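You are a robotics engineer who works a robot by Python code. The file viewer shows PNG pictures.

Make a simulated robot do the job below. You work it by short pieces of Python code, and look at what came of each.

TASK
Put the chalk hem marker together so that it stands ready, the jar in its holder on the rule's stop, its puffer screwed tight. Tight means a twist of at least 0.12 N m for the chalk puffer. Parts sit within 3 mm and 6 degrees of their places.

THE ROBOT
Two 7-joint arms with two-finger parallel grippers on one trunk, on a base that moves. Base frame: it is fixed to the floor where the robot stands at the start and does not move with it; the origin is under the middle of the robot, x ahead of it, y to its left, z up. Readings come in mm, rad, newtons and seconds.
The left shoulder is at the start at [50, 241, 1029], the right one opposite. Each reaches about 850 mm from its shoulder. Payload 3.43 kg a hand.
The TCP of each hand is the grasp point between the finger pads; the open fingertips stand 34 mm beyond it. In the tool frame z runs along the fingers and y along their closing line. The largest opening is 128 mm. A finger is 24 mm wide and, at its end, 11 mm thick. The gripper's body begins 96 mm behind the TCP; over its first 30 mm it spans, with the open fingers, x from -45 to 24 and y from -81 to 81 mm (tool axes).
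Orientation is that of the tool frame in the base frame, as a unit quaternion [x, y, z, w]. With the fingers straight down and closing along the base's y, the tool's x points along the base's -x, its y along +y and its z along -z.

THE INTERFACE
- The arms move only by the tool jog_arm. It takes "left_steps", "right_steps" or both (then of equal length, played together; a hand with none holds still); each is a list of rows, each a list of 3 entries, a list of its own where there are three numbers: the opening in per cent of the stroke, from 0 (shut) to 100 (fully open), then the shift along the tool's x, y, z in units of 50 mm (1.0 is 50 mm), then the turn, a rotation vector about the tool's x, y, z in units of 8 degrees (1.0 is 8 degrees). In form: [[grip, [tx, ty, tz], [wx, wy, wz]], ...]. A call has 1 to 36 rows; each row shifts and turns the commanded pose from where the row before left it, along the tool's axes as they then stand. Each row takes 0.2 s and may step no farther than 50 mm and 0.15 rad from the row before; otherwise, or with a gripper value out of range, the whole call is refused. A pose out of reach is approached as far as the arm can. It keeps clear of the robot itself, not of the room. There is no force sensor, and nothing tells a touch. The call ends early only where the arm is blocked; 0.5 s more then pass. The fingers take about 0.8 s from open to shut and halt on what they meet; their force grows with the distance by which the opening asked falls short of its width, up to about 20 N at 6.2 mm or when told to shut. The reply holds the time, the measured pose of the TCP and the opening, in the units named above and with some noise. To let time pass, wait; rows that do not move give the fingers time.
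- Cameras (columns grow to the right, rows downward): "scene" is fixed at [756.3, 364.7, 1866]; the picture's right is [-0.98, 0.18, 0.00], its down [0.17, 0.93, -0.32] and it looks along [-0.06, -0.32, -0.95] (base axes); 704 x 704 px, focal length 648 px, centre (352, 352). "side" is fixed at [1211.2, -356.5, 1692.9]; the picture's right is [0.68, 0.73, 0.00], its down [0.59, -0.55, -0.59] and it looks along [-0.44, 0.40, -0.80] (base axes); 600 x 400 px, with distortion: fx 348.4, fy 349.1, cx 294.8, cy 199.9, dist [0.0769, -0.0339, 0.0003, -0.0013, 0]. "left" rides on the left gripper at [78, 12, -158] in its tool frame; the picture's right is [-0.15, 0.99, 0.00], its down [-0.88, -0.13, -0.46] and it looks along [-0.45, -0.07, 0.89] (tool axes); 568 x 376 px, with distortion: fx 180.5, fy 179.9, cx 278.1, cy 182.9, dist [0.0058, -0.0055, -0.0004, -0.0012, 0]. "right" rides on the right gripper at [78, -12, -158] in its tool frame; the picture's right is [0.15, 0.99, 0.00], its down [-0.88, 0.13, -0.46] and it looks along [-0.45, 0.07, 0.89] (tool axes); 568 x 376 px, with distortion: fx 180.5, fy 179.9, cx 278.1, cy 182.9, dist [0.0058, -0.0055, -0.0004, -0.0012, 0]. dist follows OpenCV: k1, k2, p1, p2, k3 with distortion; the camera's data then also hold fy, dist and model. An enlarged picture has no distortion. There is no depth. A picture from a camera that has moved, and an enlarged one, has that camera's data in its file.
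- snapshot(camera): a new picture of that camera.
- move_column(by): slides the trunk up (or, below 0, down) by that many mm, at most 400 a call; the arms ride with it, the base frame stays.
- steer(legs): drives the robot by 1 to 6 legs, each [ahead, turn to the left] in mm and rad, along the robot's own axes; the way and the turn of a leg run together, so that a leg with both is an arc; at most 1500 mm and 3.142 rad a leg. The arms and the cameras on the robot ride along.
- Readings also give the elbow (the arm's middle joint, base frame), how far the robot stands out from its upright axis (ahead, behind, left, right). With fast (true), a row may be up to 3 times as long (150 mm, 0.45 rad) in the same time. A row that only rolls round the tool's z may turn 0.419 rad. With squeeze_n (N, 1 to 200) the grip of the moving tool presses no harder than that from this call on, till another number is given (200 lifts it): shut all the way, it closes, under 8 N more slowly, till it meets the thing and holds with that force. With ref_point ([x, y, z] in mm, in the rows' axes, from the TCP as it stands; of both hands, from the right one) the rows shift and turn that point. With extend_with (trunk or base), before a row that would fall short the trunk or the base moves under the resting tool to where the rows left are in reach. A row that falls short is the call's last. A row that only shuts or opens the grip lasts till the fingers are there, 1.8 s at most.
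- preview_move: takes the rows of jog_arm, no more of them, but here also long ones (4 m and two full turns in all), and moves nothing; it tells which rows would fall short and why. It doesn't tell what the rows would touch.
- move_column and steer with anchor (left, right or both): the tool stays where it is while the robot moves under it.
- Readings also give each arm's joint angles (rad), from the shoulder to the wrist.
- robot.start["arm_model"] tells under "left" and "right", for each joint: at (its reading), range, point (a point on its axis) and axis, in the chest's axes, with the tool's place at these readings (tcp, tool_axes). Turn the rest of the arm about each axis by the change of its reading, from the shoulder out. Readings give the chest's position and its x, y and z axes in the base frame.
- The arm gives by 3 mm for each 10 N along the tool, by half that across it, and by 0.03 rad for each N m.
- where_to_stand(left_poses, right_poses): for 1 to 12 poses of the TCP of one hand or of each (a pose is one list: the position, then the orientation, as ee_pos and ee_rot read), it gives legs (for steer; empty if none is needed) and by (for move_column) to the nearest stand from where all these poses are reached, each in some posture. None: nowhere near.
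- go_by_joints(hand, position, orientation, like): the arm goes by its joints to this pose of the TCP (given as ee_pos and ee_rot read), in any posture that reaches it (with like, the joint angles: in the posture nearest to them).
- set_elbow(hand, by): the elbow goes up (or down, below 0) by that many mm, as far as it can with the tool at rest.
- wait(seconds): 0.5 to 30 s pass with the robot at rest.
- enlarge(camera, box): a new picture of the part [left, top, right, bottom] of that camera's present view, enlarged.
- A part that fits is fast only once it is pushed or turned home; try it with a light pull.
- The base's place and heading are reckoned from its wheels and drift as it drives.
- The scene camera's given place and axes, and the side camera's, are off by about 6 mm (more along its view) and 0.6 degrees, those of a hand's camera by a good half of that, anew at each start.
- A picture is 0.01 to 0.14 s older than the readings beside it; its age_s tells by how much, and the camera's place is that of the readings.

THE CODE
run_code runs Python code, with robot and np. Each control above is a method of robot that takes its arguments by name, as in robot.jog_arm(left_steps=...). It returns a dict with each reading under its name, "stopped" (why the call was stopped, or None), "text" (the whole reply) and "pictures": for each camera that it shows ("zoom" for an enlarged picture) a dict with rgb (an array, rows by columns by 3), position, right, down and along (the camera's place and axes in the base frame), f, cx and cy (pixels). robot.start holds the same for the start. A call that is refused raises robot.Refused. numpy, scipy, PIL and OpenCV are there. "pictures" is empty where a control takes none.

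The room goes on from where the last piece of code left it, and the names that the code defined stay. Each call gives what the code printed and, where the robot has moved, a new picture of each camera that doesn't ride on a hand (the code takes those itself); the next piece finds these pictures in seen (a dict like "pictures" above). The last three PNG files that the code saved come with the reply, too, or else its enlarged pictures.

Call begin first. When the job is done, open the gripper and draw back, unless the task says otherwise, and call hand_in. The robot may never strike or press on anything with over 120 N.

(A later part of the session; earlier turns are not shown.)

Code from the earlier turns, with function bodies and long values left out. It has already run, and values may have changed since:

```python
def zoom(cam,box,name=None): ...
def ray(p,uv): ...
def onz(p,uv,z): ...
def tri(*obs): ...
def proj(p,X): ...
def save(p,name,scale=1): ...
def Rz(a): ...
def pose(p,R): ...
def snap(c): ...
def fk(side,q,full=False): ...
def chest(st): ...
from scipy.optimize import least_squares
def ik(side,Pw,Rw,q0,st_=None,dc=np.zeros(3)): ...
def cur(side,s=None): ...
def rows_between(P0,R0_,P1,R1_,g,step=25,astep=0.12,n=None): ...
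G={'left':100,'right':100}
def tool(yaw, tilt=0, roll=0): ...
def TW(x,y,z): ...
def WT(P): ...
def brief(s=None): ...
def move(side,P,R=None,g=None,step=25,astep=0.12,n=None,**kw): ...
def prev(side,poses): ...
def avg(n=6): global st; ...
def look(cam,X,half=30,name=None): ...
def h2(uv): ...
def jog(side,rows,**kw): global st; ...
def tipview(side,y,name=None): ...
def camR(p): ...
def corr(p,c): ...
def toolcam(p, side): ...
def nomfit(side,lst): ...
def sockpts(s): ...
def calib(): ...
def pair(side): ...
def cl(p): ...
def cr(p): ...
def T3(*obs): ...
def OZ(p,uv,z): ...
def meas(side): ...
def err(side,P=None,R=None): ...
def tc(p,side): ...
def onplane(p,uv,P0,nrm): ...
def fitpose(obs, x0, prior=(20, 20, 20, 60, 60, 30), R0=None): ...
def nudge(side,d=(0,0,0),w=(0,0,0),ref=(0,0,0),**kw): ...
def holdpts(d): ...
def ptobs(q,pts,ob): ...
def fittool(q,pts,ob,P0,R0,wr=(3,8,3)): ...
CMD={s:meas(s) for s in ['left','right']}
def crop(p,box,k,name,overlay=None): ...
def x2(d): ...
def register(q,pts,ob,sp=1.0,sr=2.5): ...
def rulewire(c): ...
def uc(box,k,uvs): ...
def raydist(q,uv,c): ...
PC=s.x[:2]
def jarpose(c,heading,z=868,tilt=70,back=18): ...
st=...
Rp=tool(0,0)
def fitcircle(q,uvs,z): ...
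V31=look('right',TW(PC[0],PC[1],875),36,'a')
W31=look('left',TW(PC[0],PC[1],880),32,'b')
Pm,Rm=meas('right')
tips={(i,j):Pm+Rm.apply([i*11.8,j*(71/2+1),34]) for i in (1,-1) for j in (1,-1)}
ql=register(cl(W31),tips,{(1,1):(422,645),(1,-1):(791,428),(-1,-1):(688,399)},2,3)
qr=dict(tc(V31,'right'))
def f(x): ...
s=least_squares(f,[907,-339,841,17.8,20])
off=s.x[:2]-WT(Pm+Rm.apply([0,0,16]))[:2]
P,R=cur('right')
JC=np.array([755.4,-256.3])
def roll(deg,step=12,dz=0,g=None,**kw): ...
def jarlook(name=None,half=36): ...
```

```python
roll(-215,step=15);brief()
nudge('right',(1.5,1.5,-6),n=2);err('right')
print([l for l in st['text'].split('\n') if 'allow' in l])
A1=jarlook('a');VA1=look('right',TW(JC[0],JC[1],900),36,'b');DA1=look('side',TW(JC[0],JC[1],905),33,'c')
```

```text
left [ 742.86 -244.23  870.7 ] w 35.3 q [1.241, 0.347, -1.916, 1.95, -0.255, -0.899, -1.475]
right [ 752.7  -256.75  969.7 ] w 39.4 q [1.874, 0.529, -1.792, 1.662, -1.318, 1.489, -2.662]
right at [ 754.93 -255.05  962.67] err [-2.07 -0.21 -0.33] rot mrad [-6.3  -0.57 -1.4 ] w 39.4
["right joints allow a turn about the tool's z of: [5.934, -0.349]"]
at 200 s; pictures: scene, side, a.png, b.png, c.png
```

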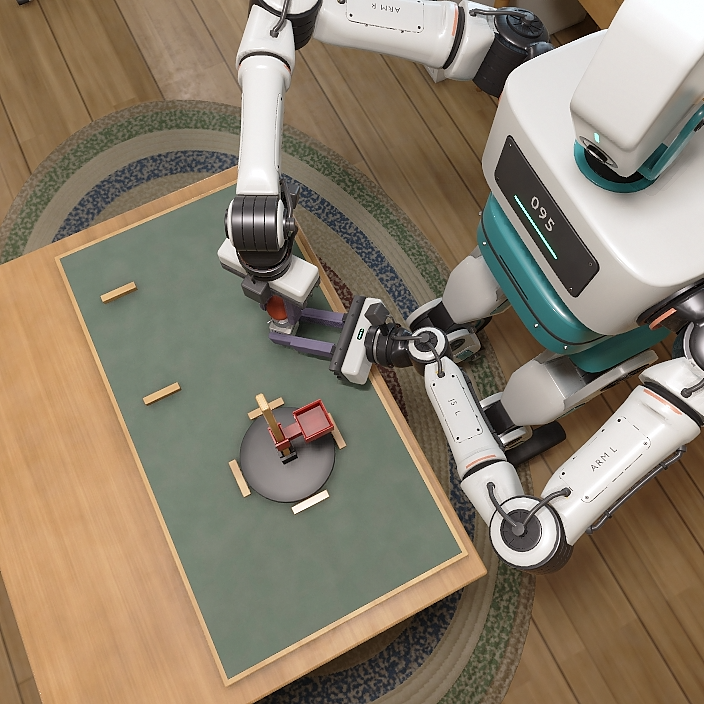

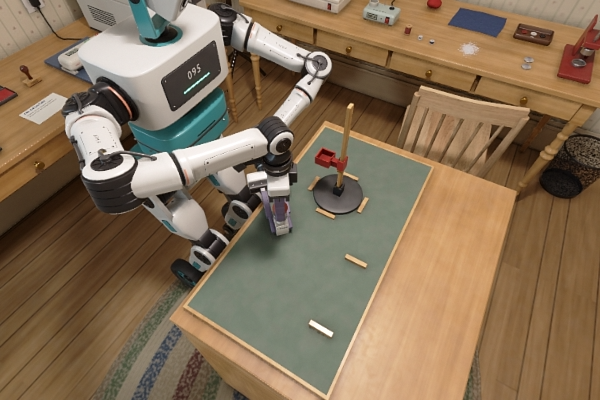

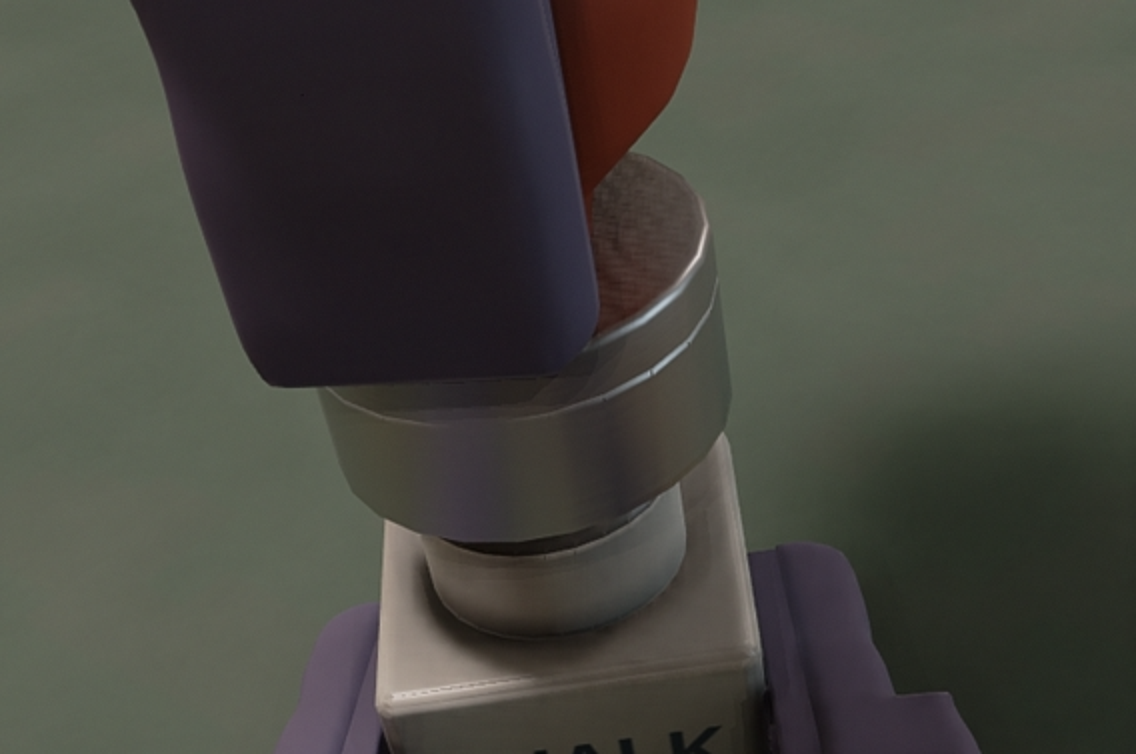

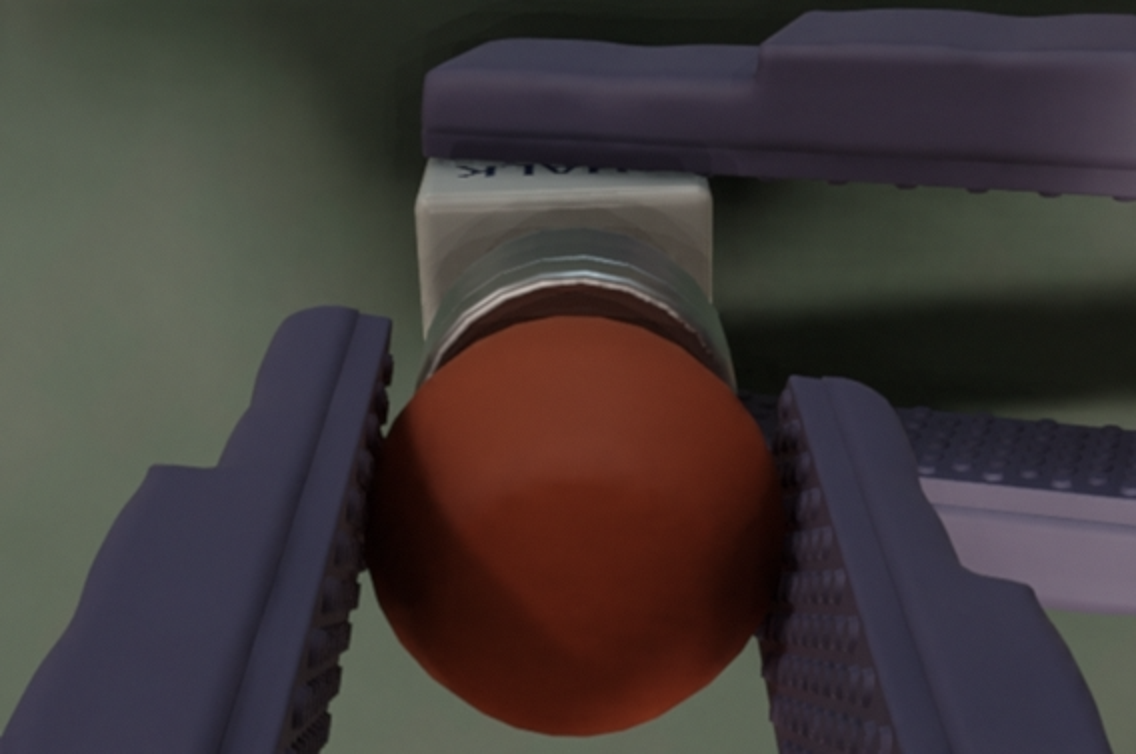

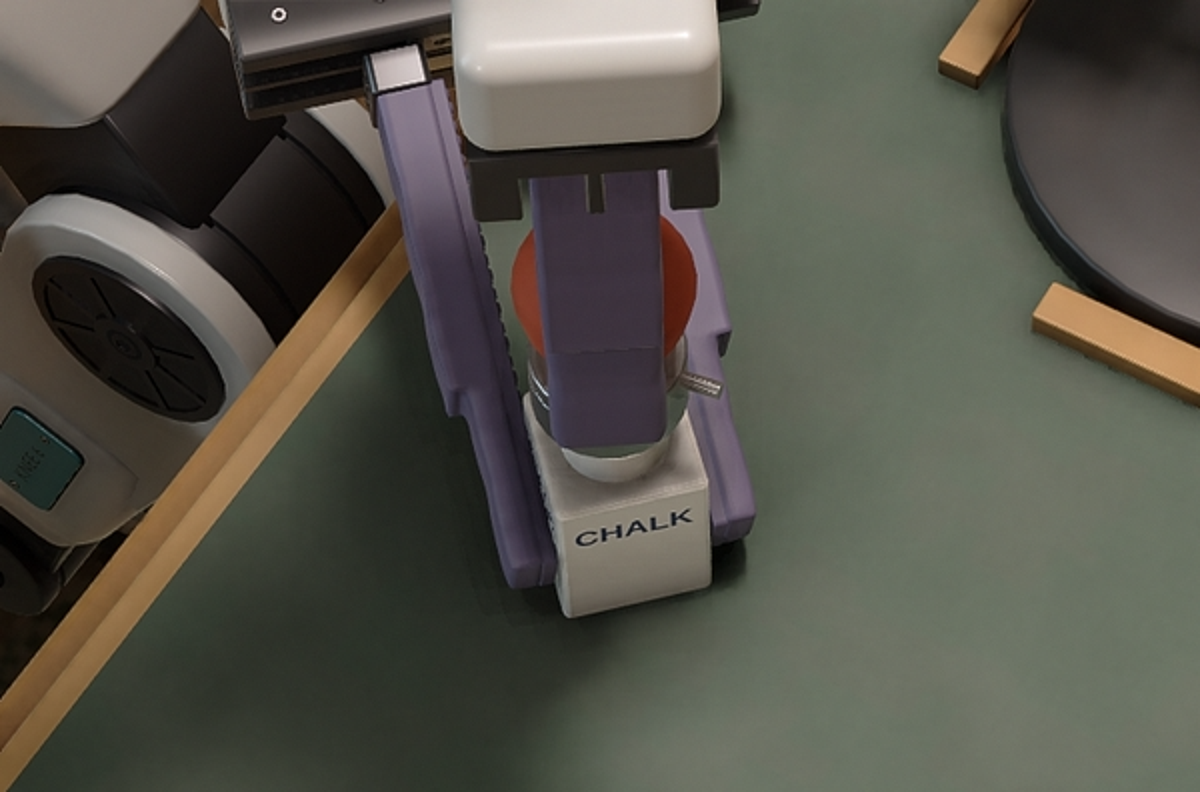

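```python
ql=cl(A1);qr=cr(VA1)
def lat(q,uvs): 
    v=[raydist(q,uv,JC) for uv in uvs];o,d=ray(q,h2(uvs[0]));return np.array([a for a,b in v])
def viewn(q):
    d=JC-WT(q['position'])[:2];d/=np.linalg.norm(d);return np.array([-d[1],d[0]])
neck=lat(ql,[(416,510),(680,490),(431,580),(686,535)]);cap=lat(ql,[(325,410),(720,290),(347,483),(732,400)]);print(neck,cap)
e1=cap.mean()-neck.mean();n1=viewn(ql)
jar=np.array([OZ(qr,uv,885) for uv in [(416,207),(714,197)]]);print(jar,np.linalg.norm(jar[0]-jar[1]))
hd=np.array([np.cos(np.radians(-45)),np.sin(np.radians(-45))])
cc,sd=fitcircle(qr,[(445,300),(470,265),(520,238),(570,229),(630,240),(690,282),(720,330)],903.5);print(cc,sd)
bl=lat(qr,[(366,535),(783,535)]);n2=viewn(qr);cp_=lat(qr,[(419,385),(736,385)]);print(bl,cp_,n1,n2)
jc=jar.mean(0)[:2]+17.8*np.array([.707,.707]);print('jar centre',jc)
e2=cp_.mean()-(jc-JC)@n2
d=np.linalg.solve(np.array([n1,n2]),[e1,e2]);print(e1,e2,d,cc[:2]-jc)
```

```text
[ 12.88 -11.97  13.27 -11.92] [ 18.27 -17.87  18.28 -17.83]
[[ 757.42 -279.71  885.  ]
 [ 731.64 -254.2   885.  ]] 36.27060222375563
[ 755.4  -255.05   17.75] 0.1405172069330338
[-17.84  20.3 ] [-16.26  18.96] [0.63 0.77] [-0.67  0.75]
jar centre [ 757.11 -254.37]
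-0.3507377795118818 1.0442578882221834 [-1.08  0.43] [-1.71 -0.68]
at 200 s; pictures: none, as the robot has not moved
```

```python
nudge('right',(1.1,-0.3,-3),n=2);Pm,Rm=err('right');z0=Pm[2]-CMD['right'][0][2]
for i in range(8):
    nudge('right',(0,0,-2),n=1);Pm,Rm=err('right')
    if Pm[2]-CMD['right'][0][2]>1.6: break
A2=jarlook('a');DA2=look('side',TW(JC[0],JC[1],905),33,'c')
```

```text
right at [ 756.41 -255.51  959.86] err [-1.69 -0.37 -0.14] rot mrad [-5.58 -0.45 -0.7 ] w 39.4
right at [ 756.93 -256.05  957.09] err [-1.17 -0.91 -0.91] rot mrad [-5.52 -0.05 -0.95] w 39.4
right at [ 756.14 -256.31  955.48] err [-1.97 -1.18 -0.52] rot mrad [-6.47 -0.88 -1.54] w 39.4
right at [ 756.6  -255.79  953.65] err [-1.51 -0.65 -0.35] rot mrad [-6.1  -0.57 -1.  ] w 39.4
right at [ 756.2  -256.32  952.07] err [-1.9  -1.18  0.07] rot mrad [-4.67 -0.63 -1.76] w 39.5
right at [ 756.12 -256.27  952.06] err [-1.99 -1.13  2.06] rot mrad [-5.72 -1.5  -1.7 ] w 39.4
at 203 s; pictures: scene, side, a.png, c.png
```

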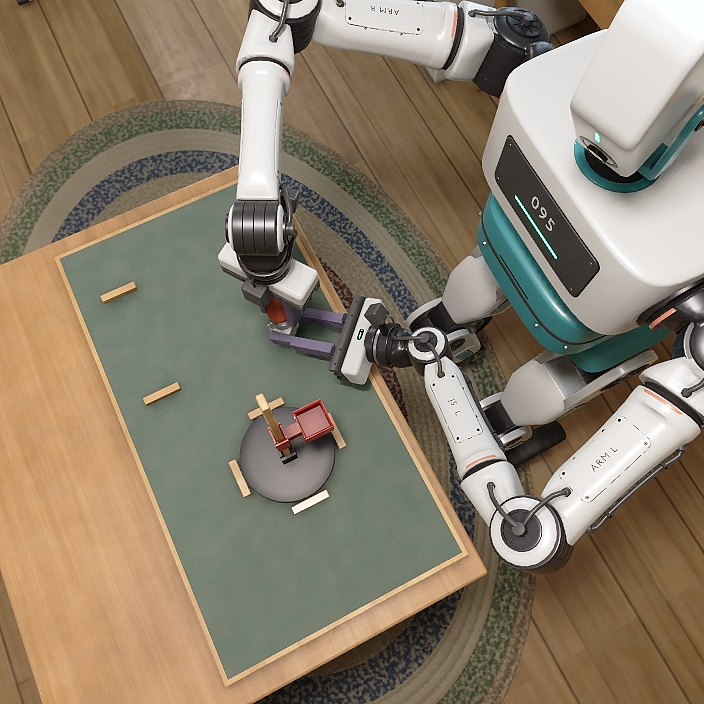

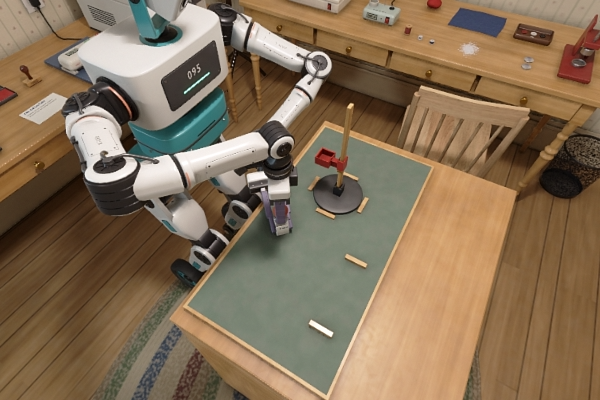

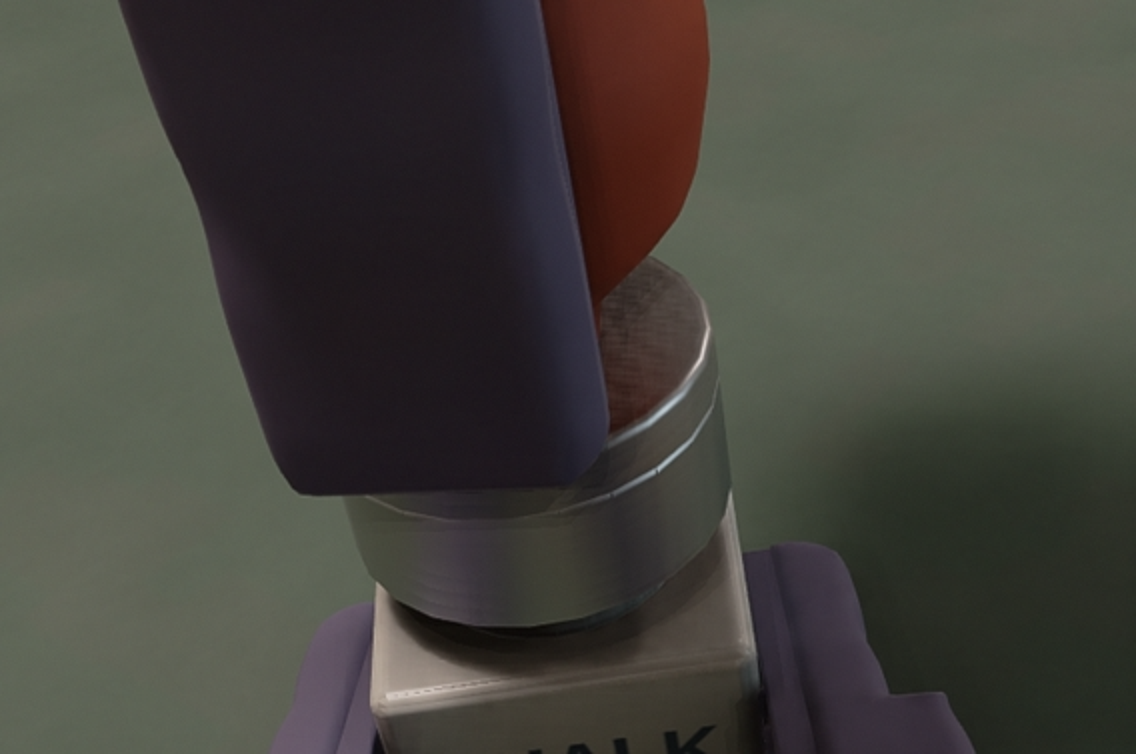

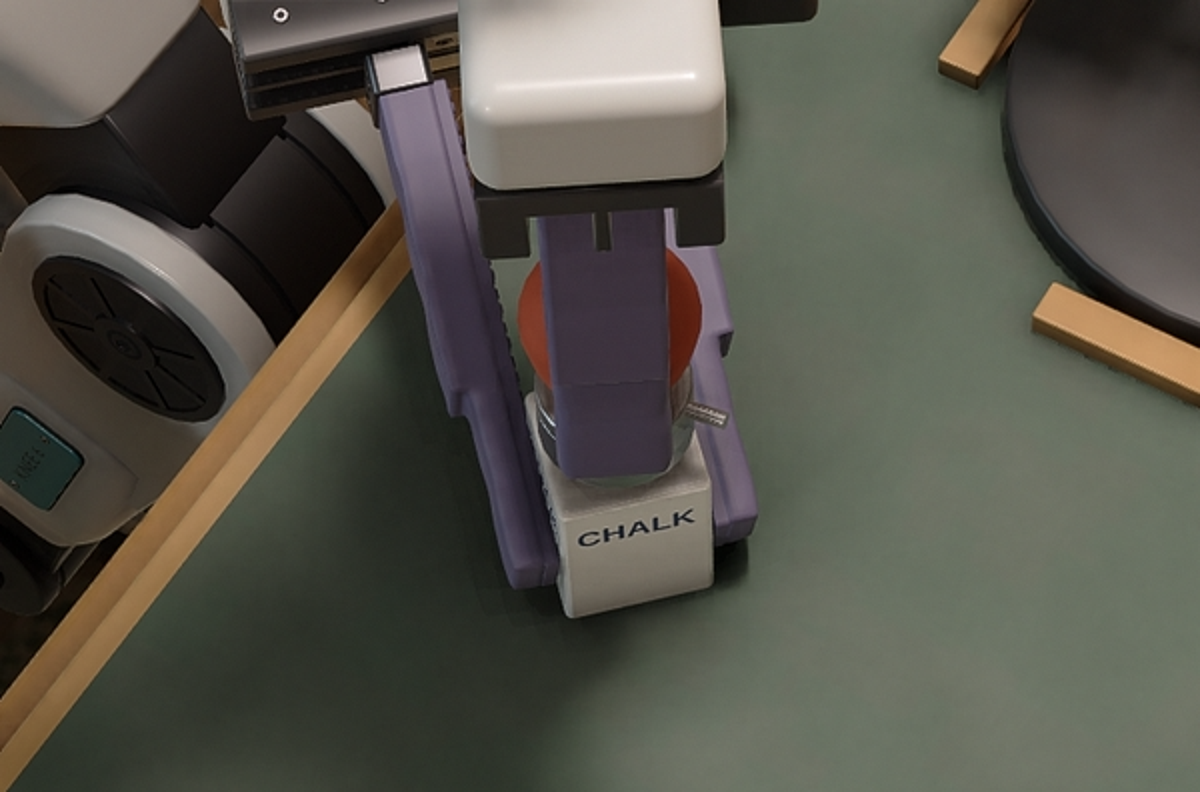

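```python
TOT=0
def turn(deg,dz,**kw):
    global TOT
    ok=roll(deg,step=10,dz=dz,**kw);TOT+=deg;print('turned',TOT,end=' ');Pm,Rm=err('right');return ok,Pm[2]-CMD['right'][0][2]
turn(45,0,squeeze_n=8)
B1=jarlook('a')
turn(45,0.3);turn(45,0.3)
B2=jarlook('b');err('left')
turn(45,0.3)
B3=jarlook('c')
```

```text
turned 45 right at [ 755.74 -256.46  952.21] err [-2.36 -1.33  2.21] rot mrad [-4.13  2.01  5.07] w 39.5
turned 90 right at [ 755.56 -256.62  951.53] err [-2.55 -1.49  1.83] rot mrad [-3.12 -0.38  3.  ] w 39.5
turned 135 right at [ 756.86 -256.53  951.49] err [-1.25 -1.39  2.09] rot mrad [-2.75  4.22  4.03] w 39.5
left at [ 743.12 -243.92  869.63] err [ 0.75 -1.62  1.63] rot mrad [2.97 8.03 2.7 ] w 35.3
turned 180 right at [ 756.67 -256.48  949.95] err [-1.43 -1.34  0.85] rot mrad [0.56 0.48 6.55] w 39.5
at 208 s; pictures: scene, side, a.png, b.png, c.png
```

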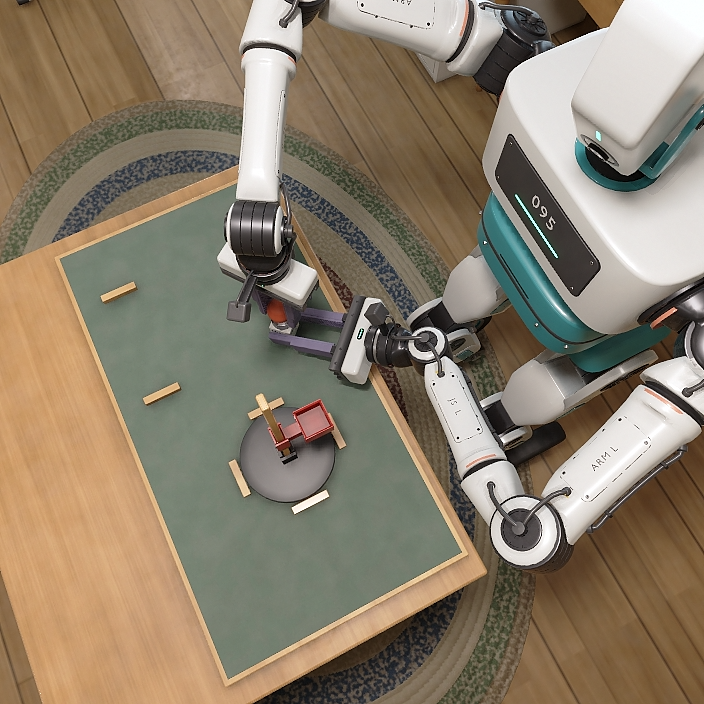

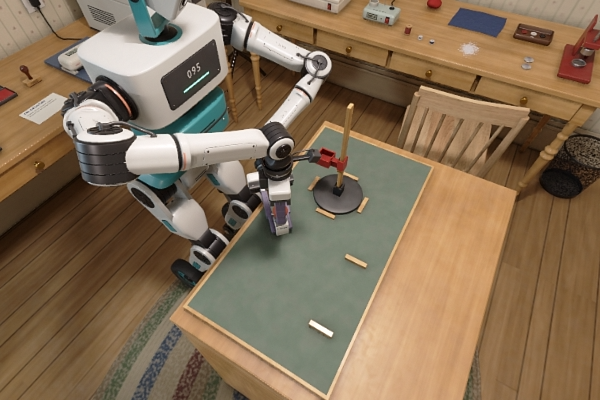

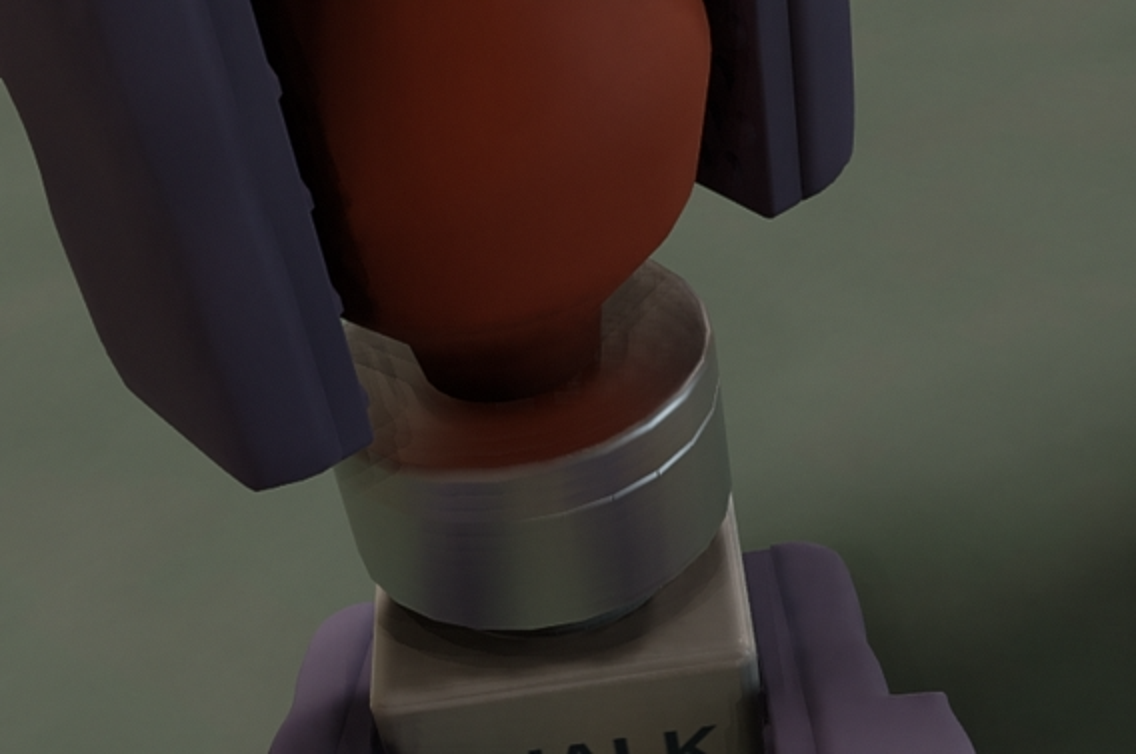

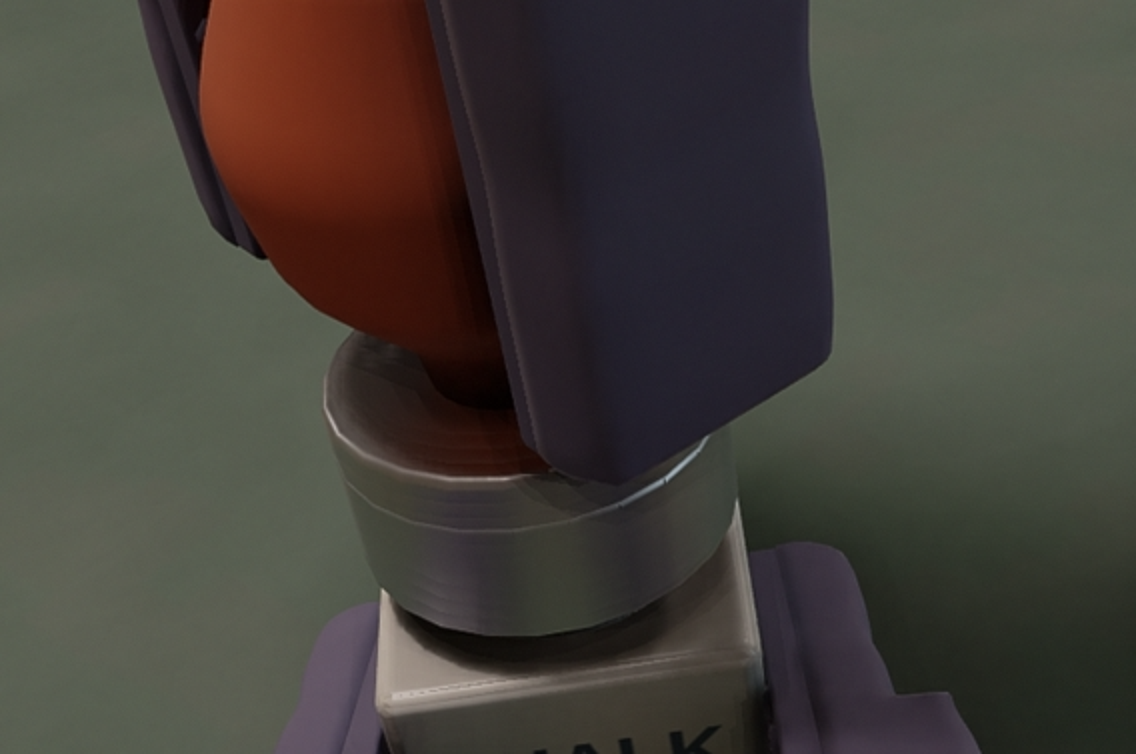

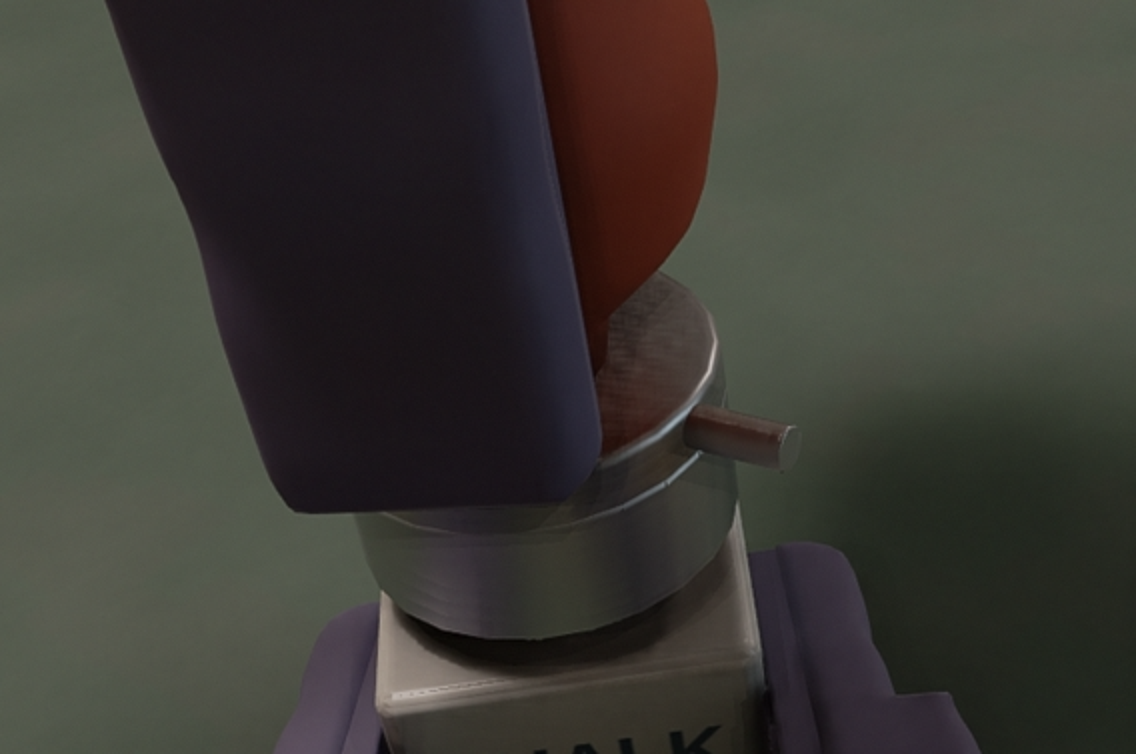

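```python
turn(45,0.45);B4=jarlook('a')
turn(45,0.45)
turn(35,0.35);B5=jarlook('b');brief();print([l for l in st['text'].split('\n') if 'allow' in l])
DB5=look('side',TW(JC[0],JC[1],905),33,'c')
```

```text
turned 225 right at [ 755.65 -256.38  950.78] err [-2.45 -1.25  2.13] rot mrad [-4.04 -1.36  3.08] w 39.5
turned 270 right at [ 756.09 -256.21  948.99] err [-2.02 -1.07  0.79] rot mrad [-6.29  0.04  6.34] w 39.5
turned 305 right at [ 756.08 -256.27  949.48] err [-2.03 -1.14  1.63] rot mrad [-6.21  3.91  3.01] w 39.5
left [ 743.01 -244.07  870.6 ] w 35.3 q [1.237, 0.347, -1.918, 1.944, -0.258, -0.897, -1.473]
right [ 755.6  -256.47  950.  ] w 39.5 q [2.152, 0.379, -2.255, 1.655, -1.019, 1.152, 2.529]
["right joints allow a turn about the tool's z of: [0.524, -5.585]"]
at 212 s; pictures: scene, side, a.png, b.png, c.png
```

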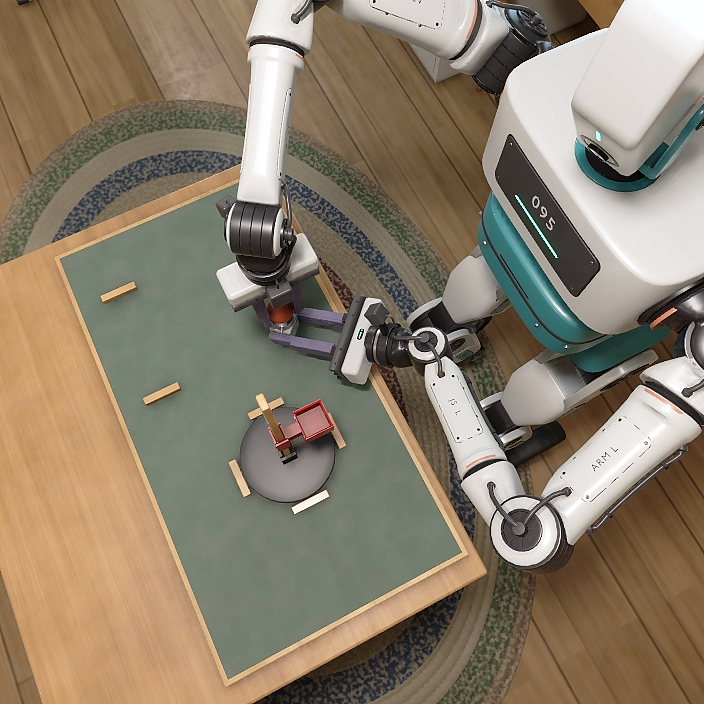

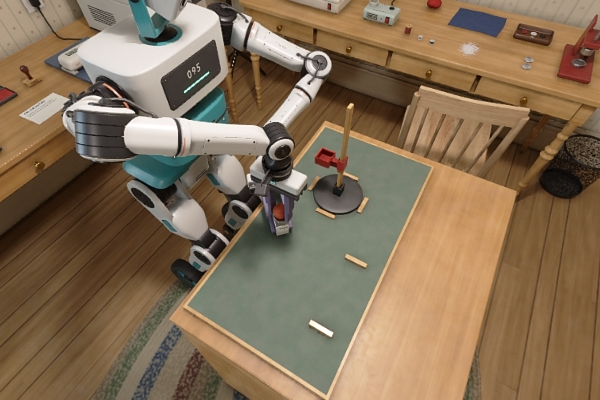

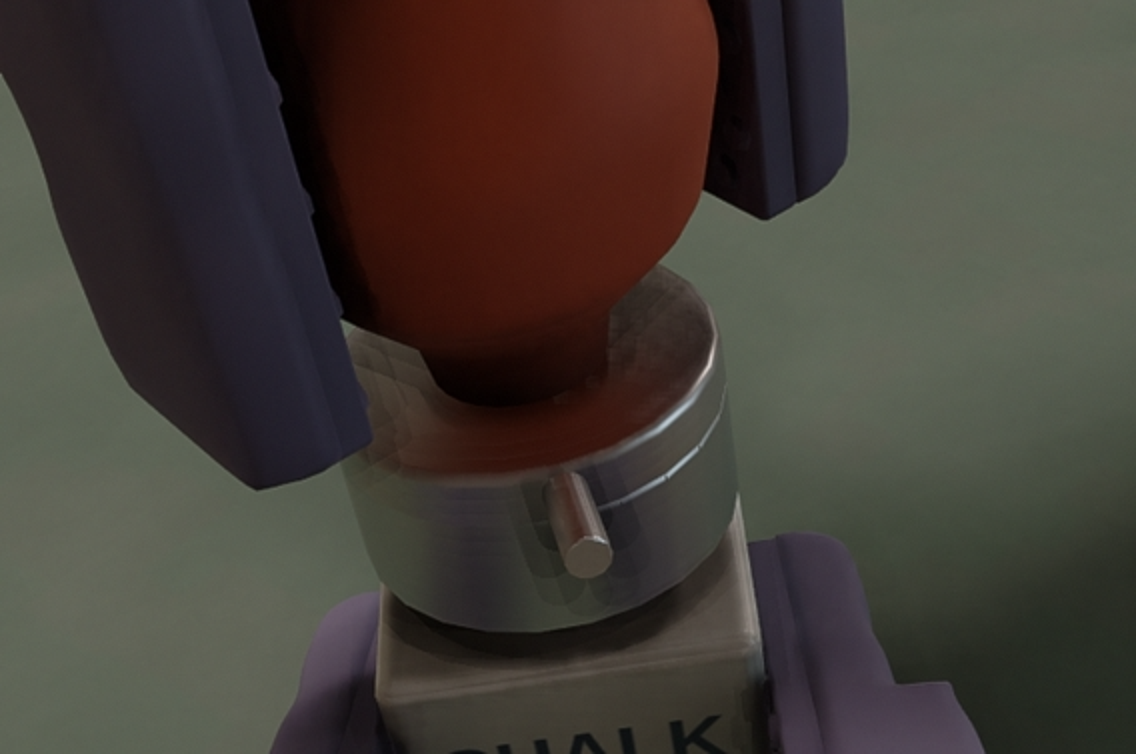

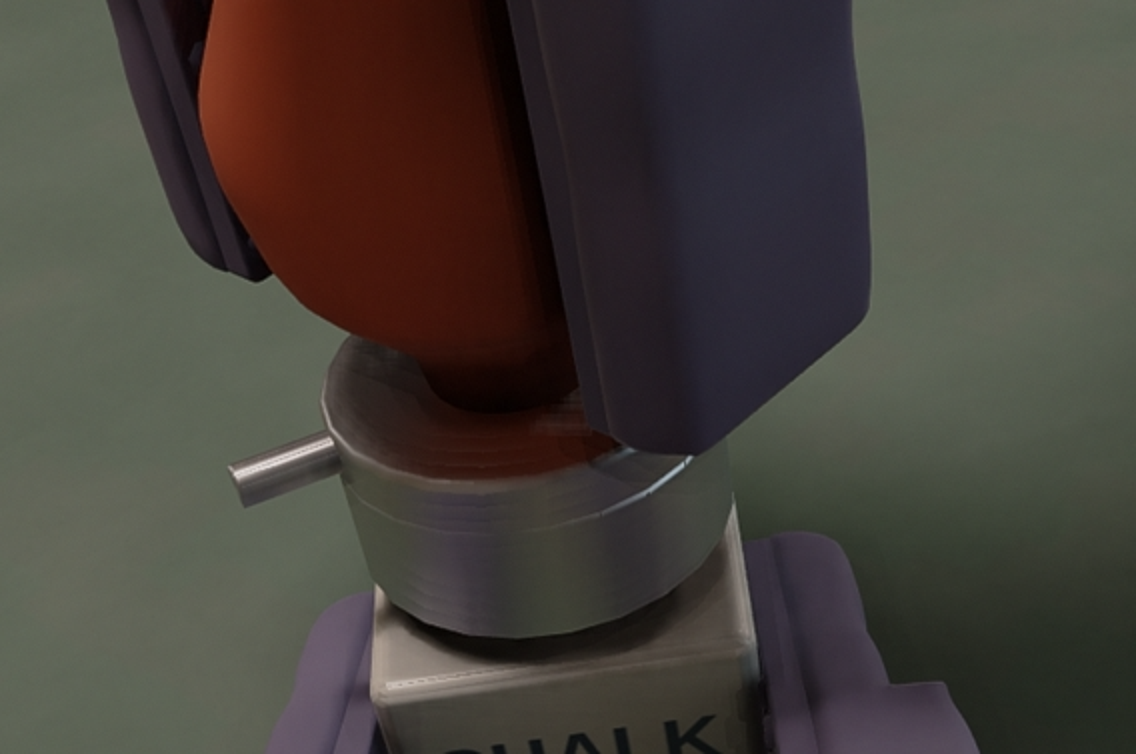

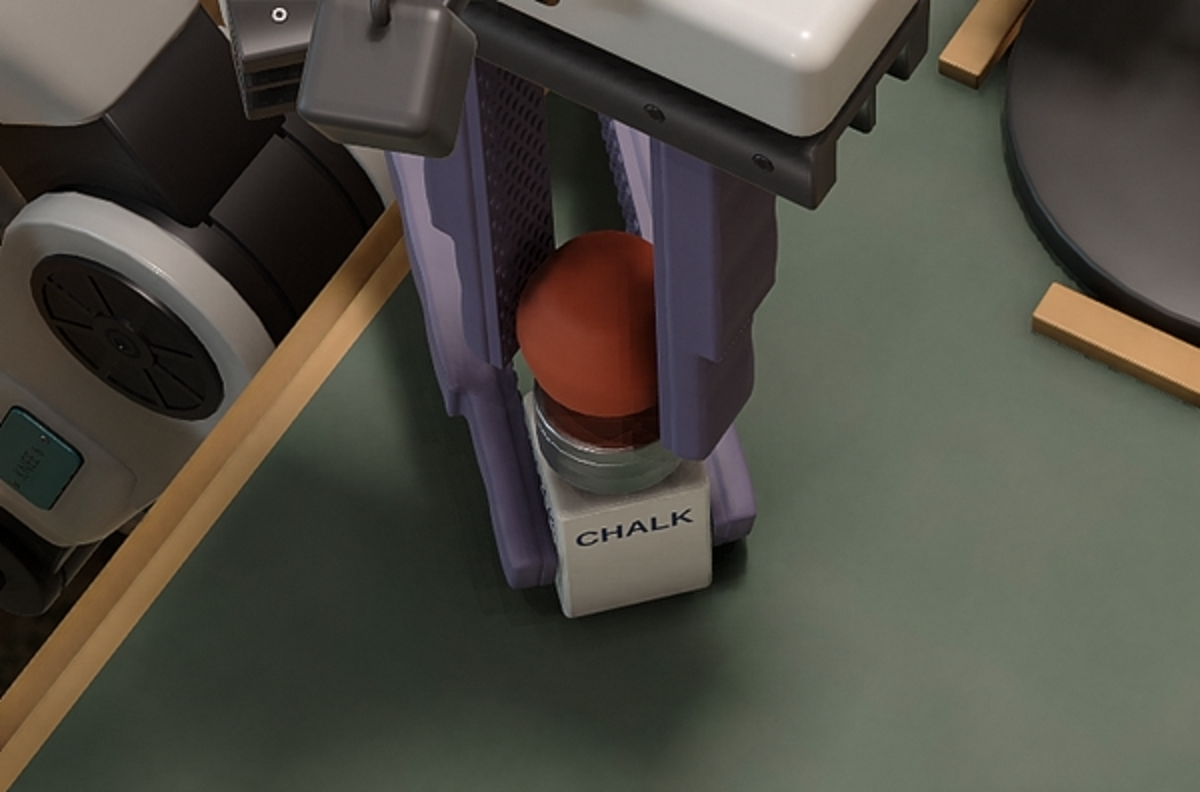

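```python
u,v=proj(snap('left'),TW(JC[0],JC[1],903))[0];JB=[int(u-54),int(v-34),int(u+54),int(v+38)];print(JB)
def jarlook(name=None):
    z=zoom('left',JB)
    if name: save(z,name,2)
    return z
def regrip(back,sq):
    move('right',CMD['right'][0],g=44);jog('right',[[44,[0,0,0],[0,0,0]]]*2)
    roll(-back,step=20,g=44);err('right')
    move('right',CMD['right'][0],g=0,squeeze_n=sq);jog('right',[[0,[0,0,0],[0,0,0]]]*4);err('right')
nudge('right',(0,0,1.8),n=1);C0=jarlook()
regrip(305,8);C1=jarlook('a')
nudge('right',(0,0,-0.8),n=1)
for i in range(4): turn(45,0.375)
C2=jarlook('b');DC2=look('side',TW(JC[0],JC[1],905),33,'c')
```

```text
[218, 108, 326, 180]
right at [ 755.67 -256.64  949.03] err [-2.43 -1.5  -0.62] rot mrad [-3.85 -4.08  4.39] w 56.4
right at [ 755.8  -255.58  948.98] err [-2.31 -0.44 -0.67] rot mrad [-2.48  2.76 -1.23] w 39.3
turned 350 right at [ 756.19 -255.4   948.58] err [-1.92 -0.26  0.11] rot mrad [-3.9  -2.47  2.62] w 39.3
turned 395 right at [ 757.18 -256.5   948.91] err [-0.93 -1.37  0.81] rot mrad [-4.91  1.28 -6.42] w 39.3
turned 440 right at [ 756.   -256.72  947.52] err [-2.11 -1.58 -0.21] rot mrad [-7.23  2.29 -7.99] w 39.3
turned 485 right at [ 755.67 -255.58  947.3 ] err [-2.43 -0.44 -0.05] rot mrad [-7.64  2.45  1.97] w 39.3
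at 226 s; pictures: scene, side, a.png, b.png, c.png
```

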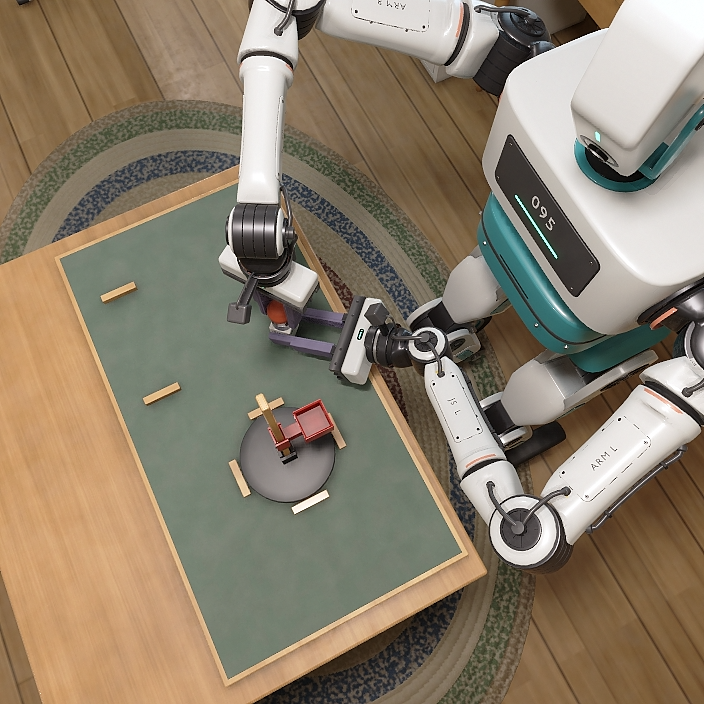

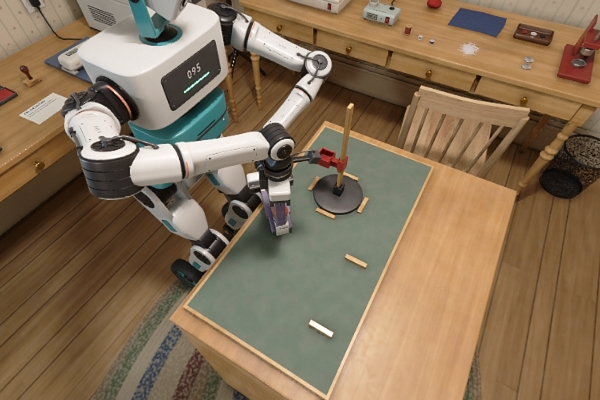

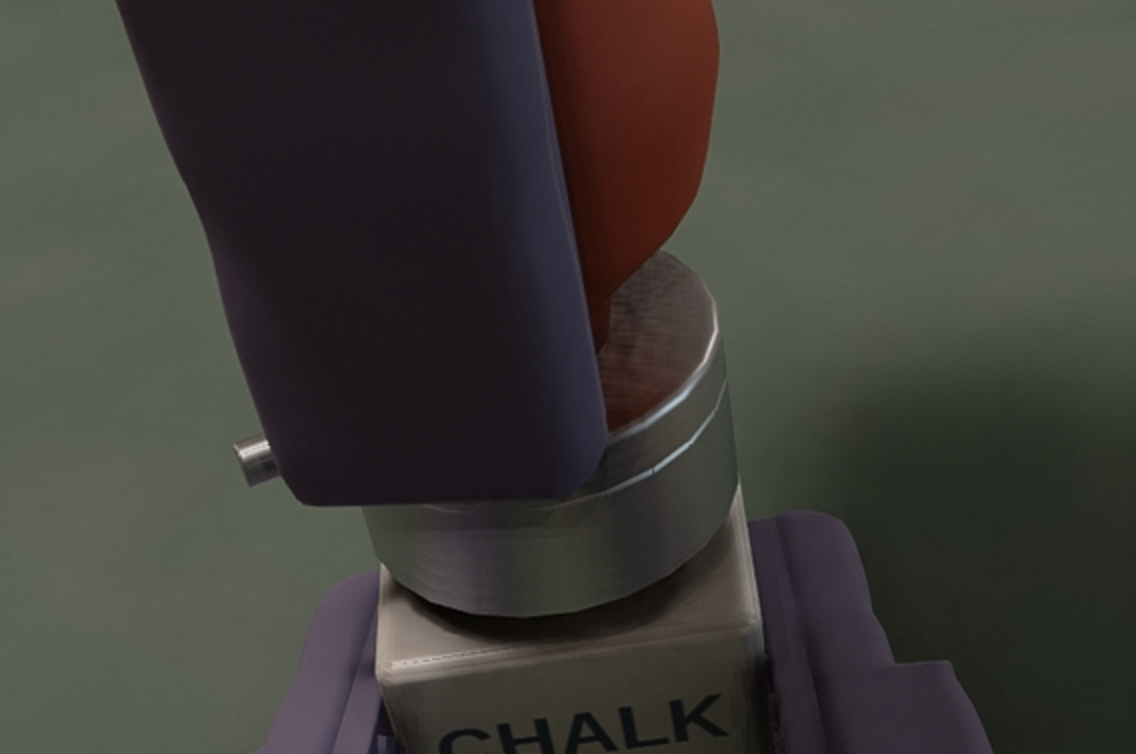

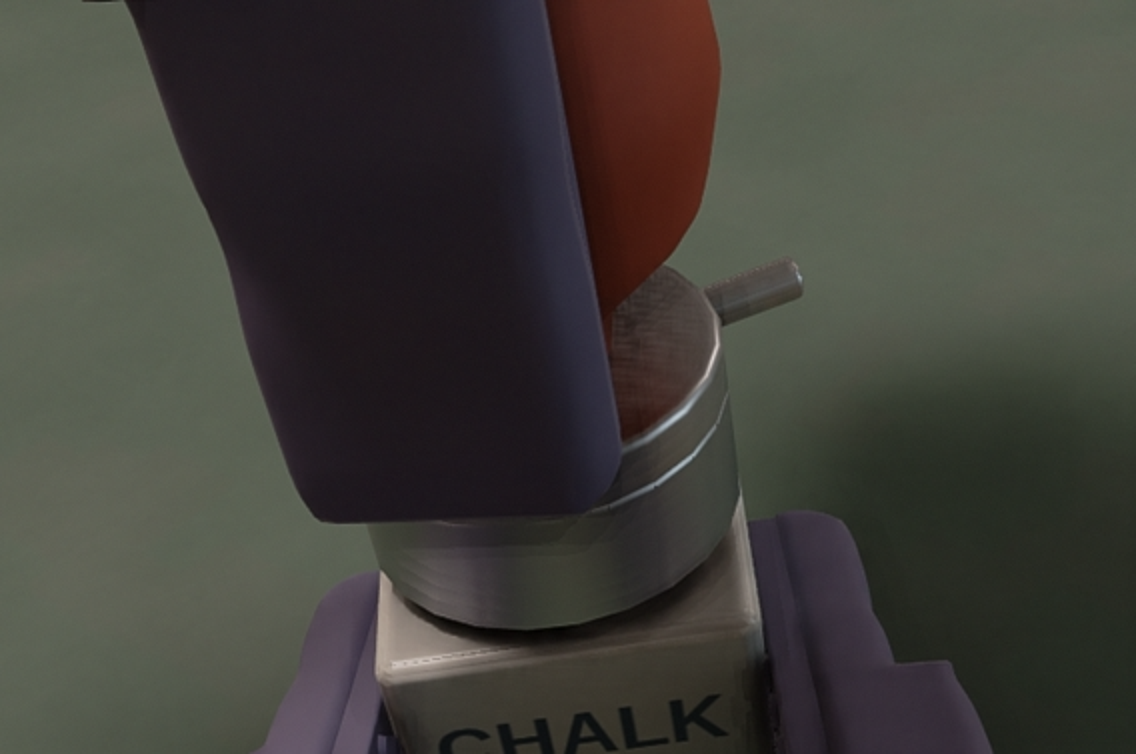

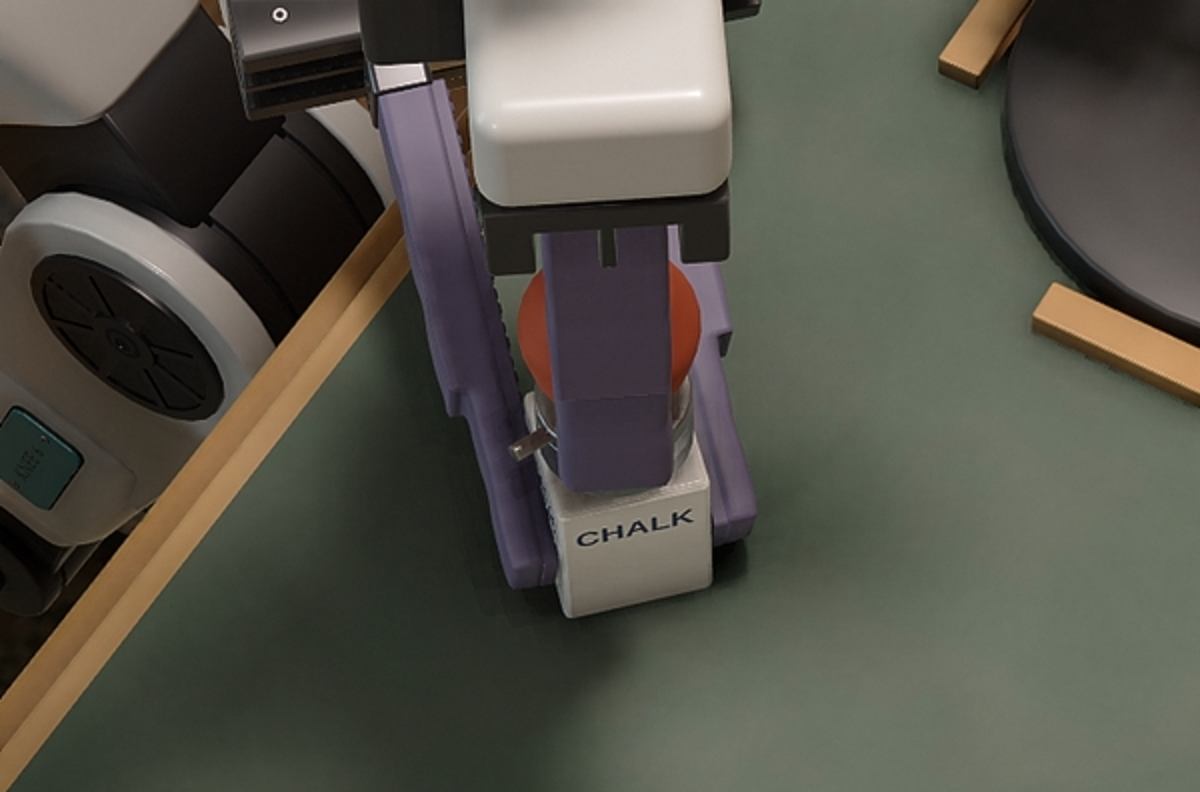

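```python
JC2=np.array([756.3,-255.8])
def noz(z,uv,zz):
    d=OZ(cl(z),uv,zz)[:2]-JC2;return round(np.degrees(np.arctan2(d[1],d[0])),1),round(np.linalg.norm(d),1)
print(noz(B3,(789,448),905),noz(B4,(589,557),904.6),noz(B5,(235,487),904),noz(C1,(242,465),904),noz(C2,(797,278),902.5))
turn(45,0.375);C3=jarlook('a')
turn(40,0.33);C4=jarlook('b')
turn(40,0.33);C5=jarlook('c');err('left')
```

```text
(np.float64(-167.1), np.float64(27.0)) (np.float64(147.2), np.float64(25.0)) (np.float64(60.4), np.float64(27.0)) (np.float64(59.7), np.float64(26.6)) (np.float64(-109.1), np.float64(29.1))
turned 530 right at [ 756.23 -255.64  946.64] err [-1.87 -0.5  -0.34] rot mrad [-2.53  1.95 -5.97] w 39.3
turned 570 right at [ 755.92 -256.19  946.43] err [-2.18 -1.06 -0.22] rot mrad [-2.31  3.43 -2.08] w 39.3
turned 610 right at [ 755.74 -255.83  945.86] err [-2.36 -0.69 -0.45] rot mrad [-1.29  2.24 -0.26] w 39.3
left at [ 742.61 -243.83  870.66] err [ 0.24 -1.52  2.66] rot mrad [4.29 6.33 2.81] w 35.3
at 229 s; pictures: scene, side, a.png, b.png, c.png
```

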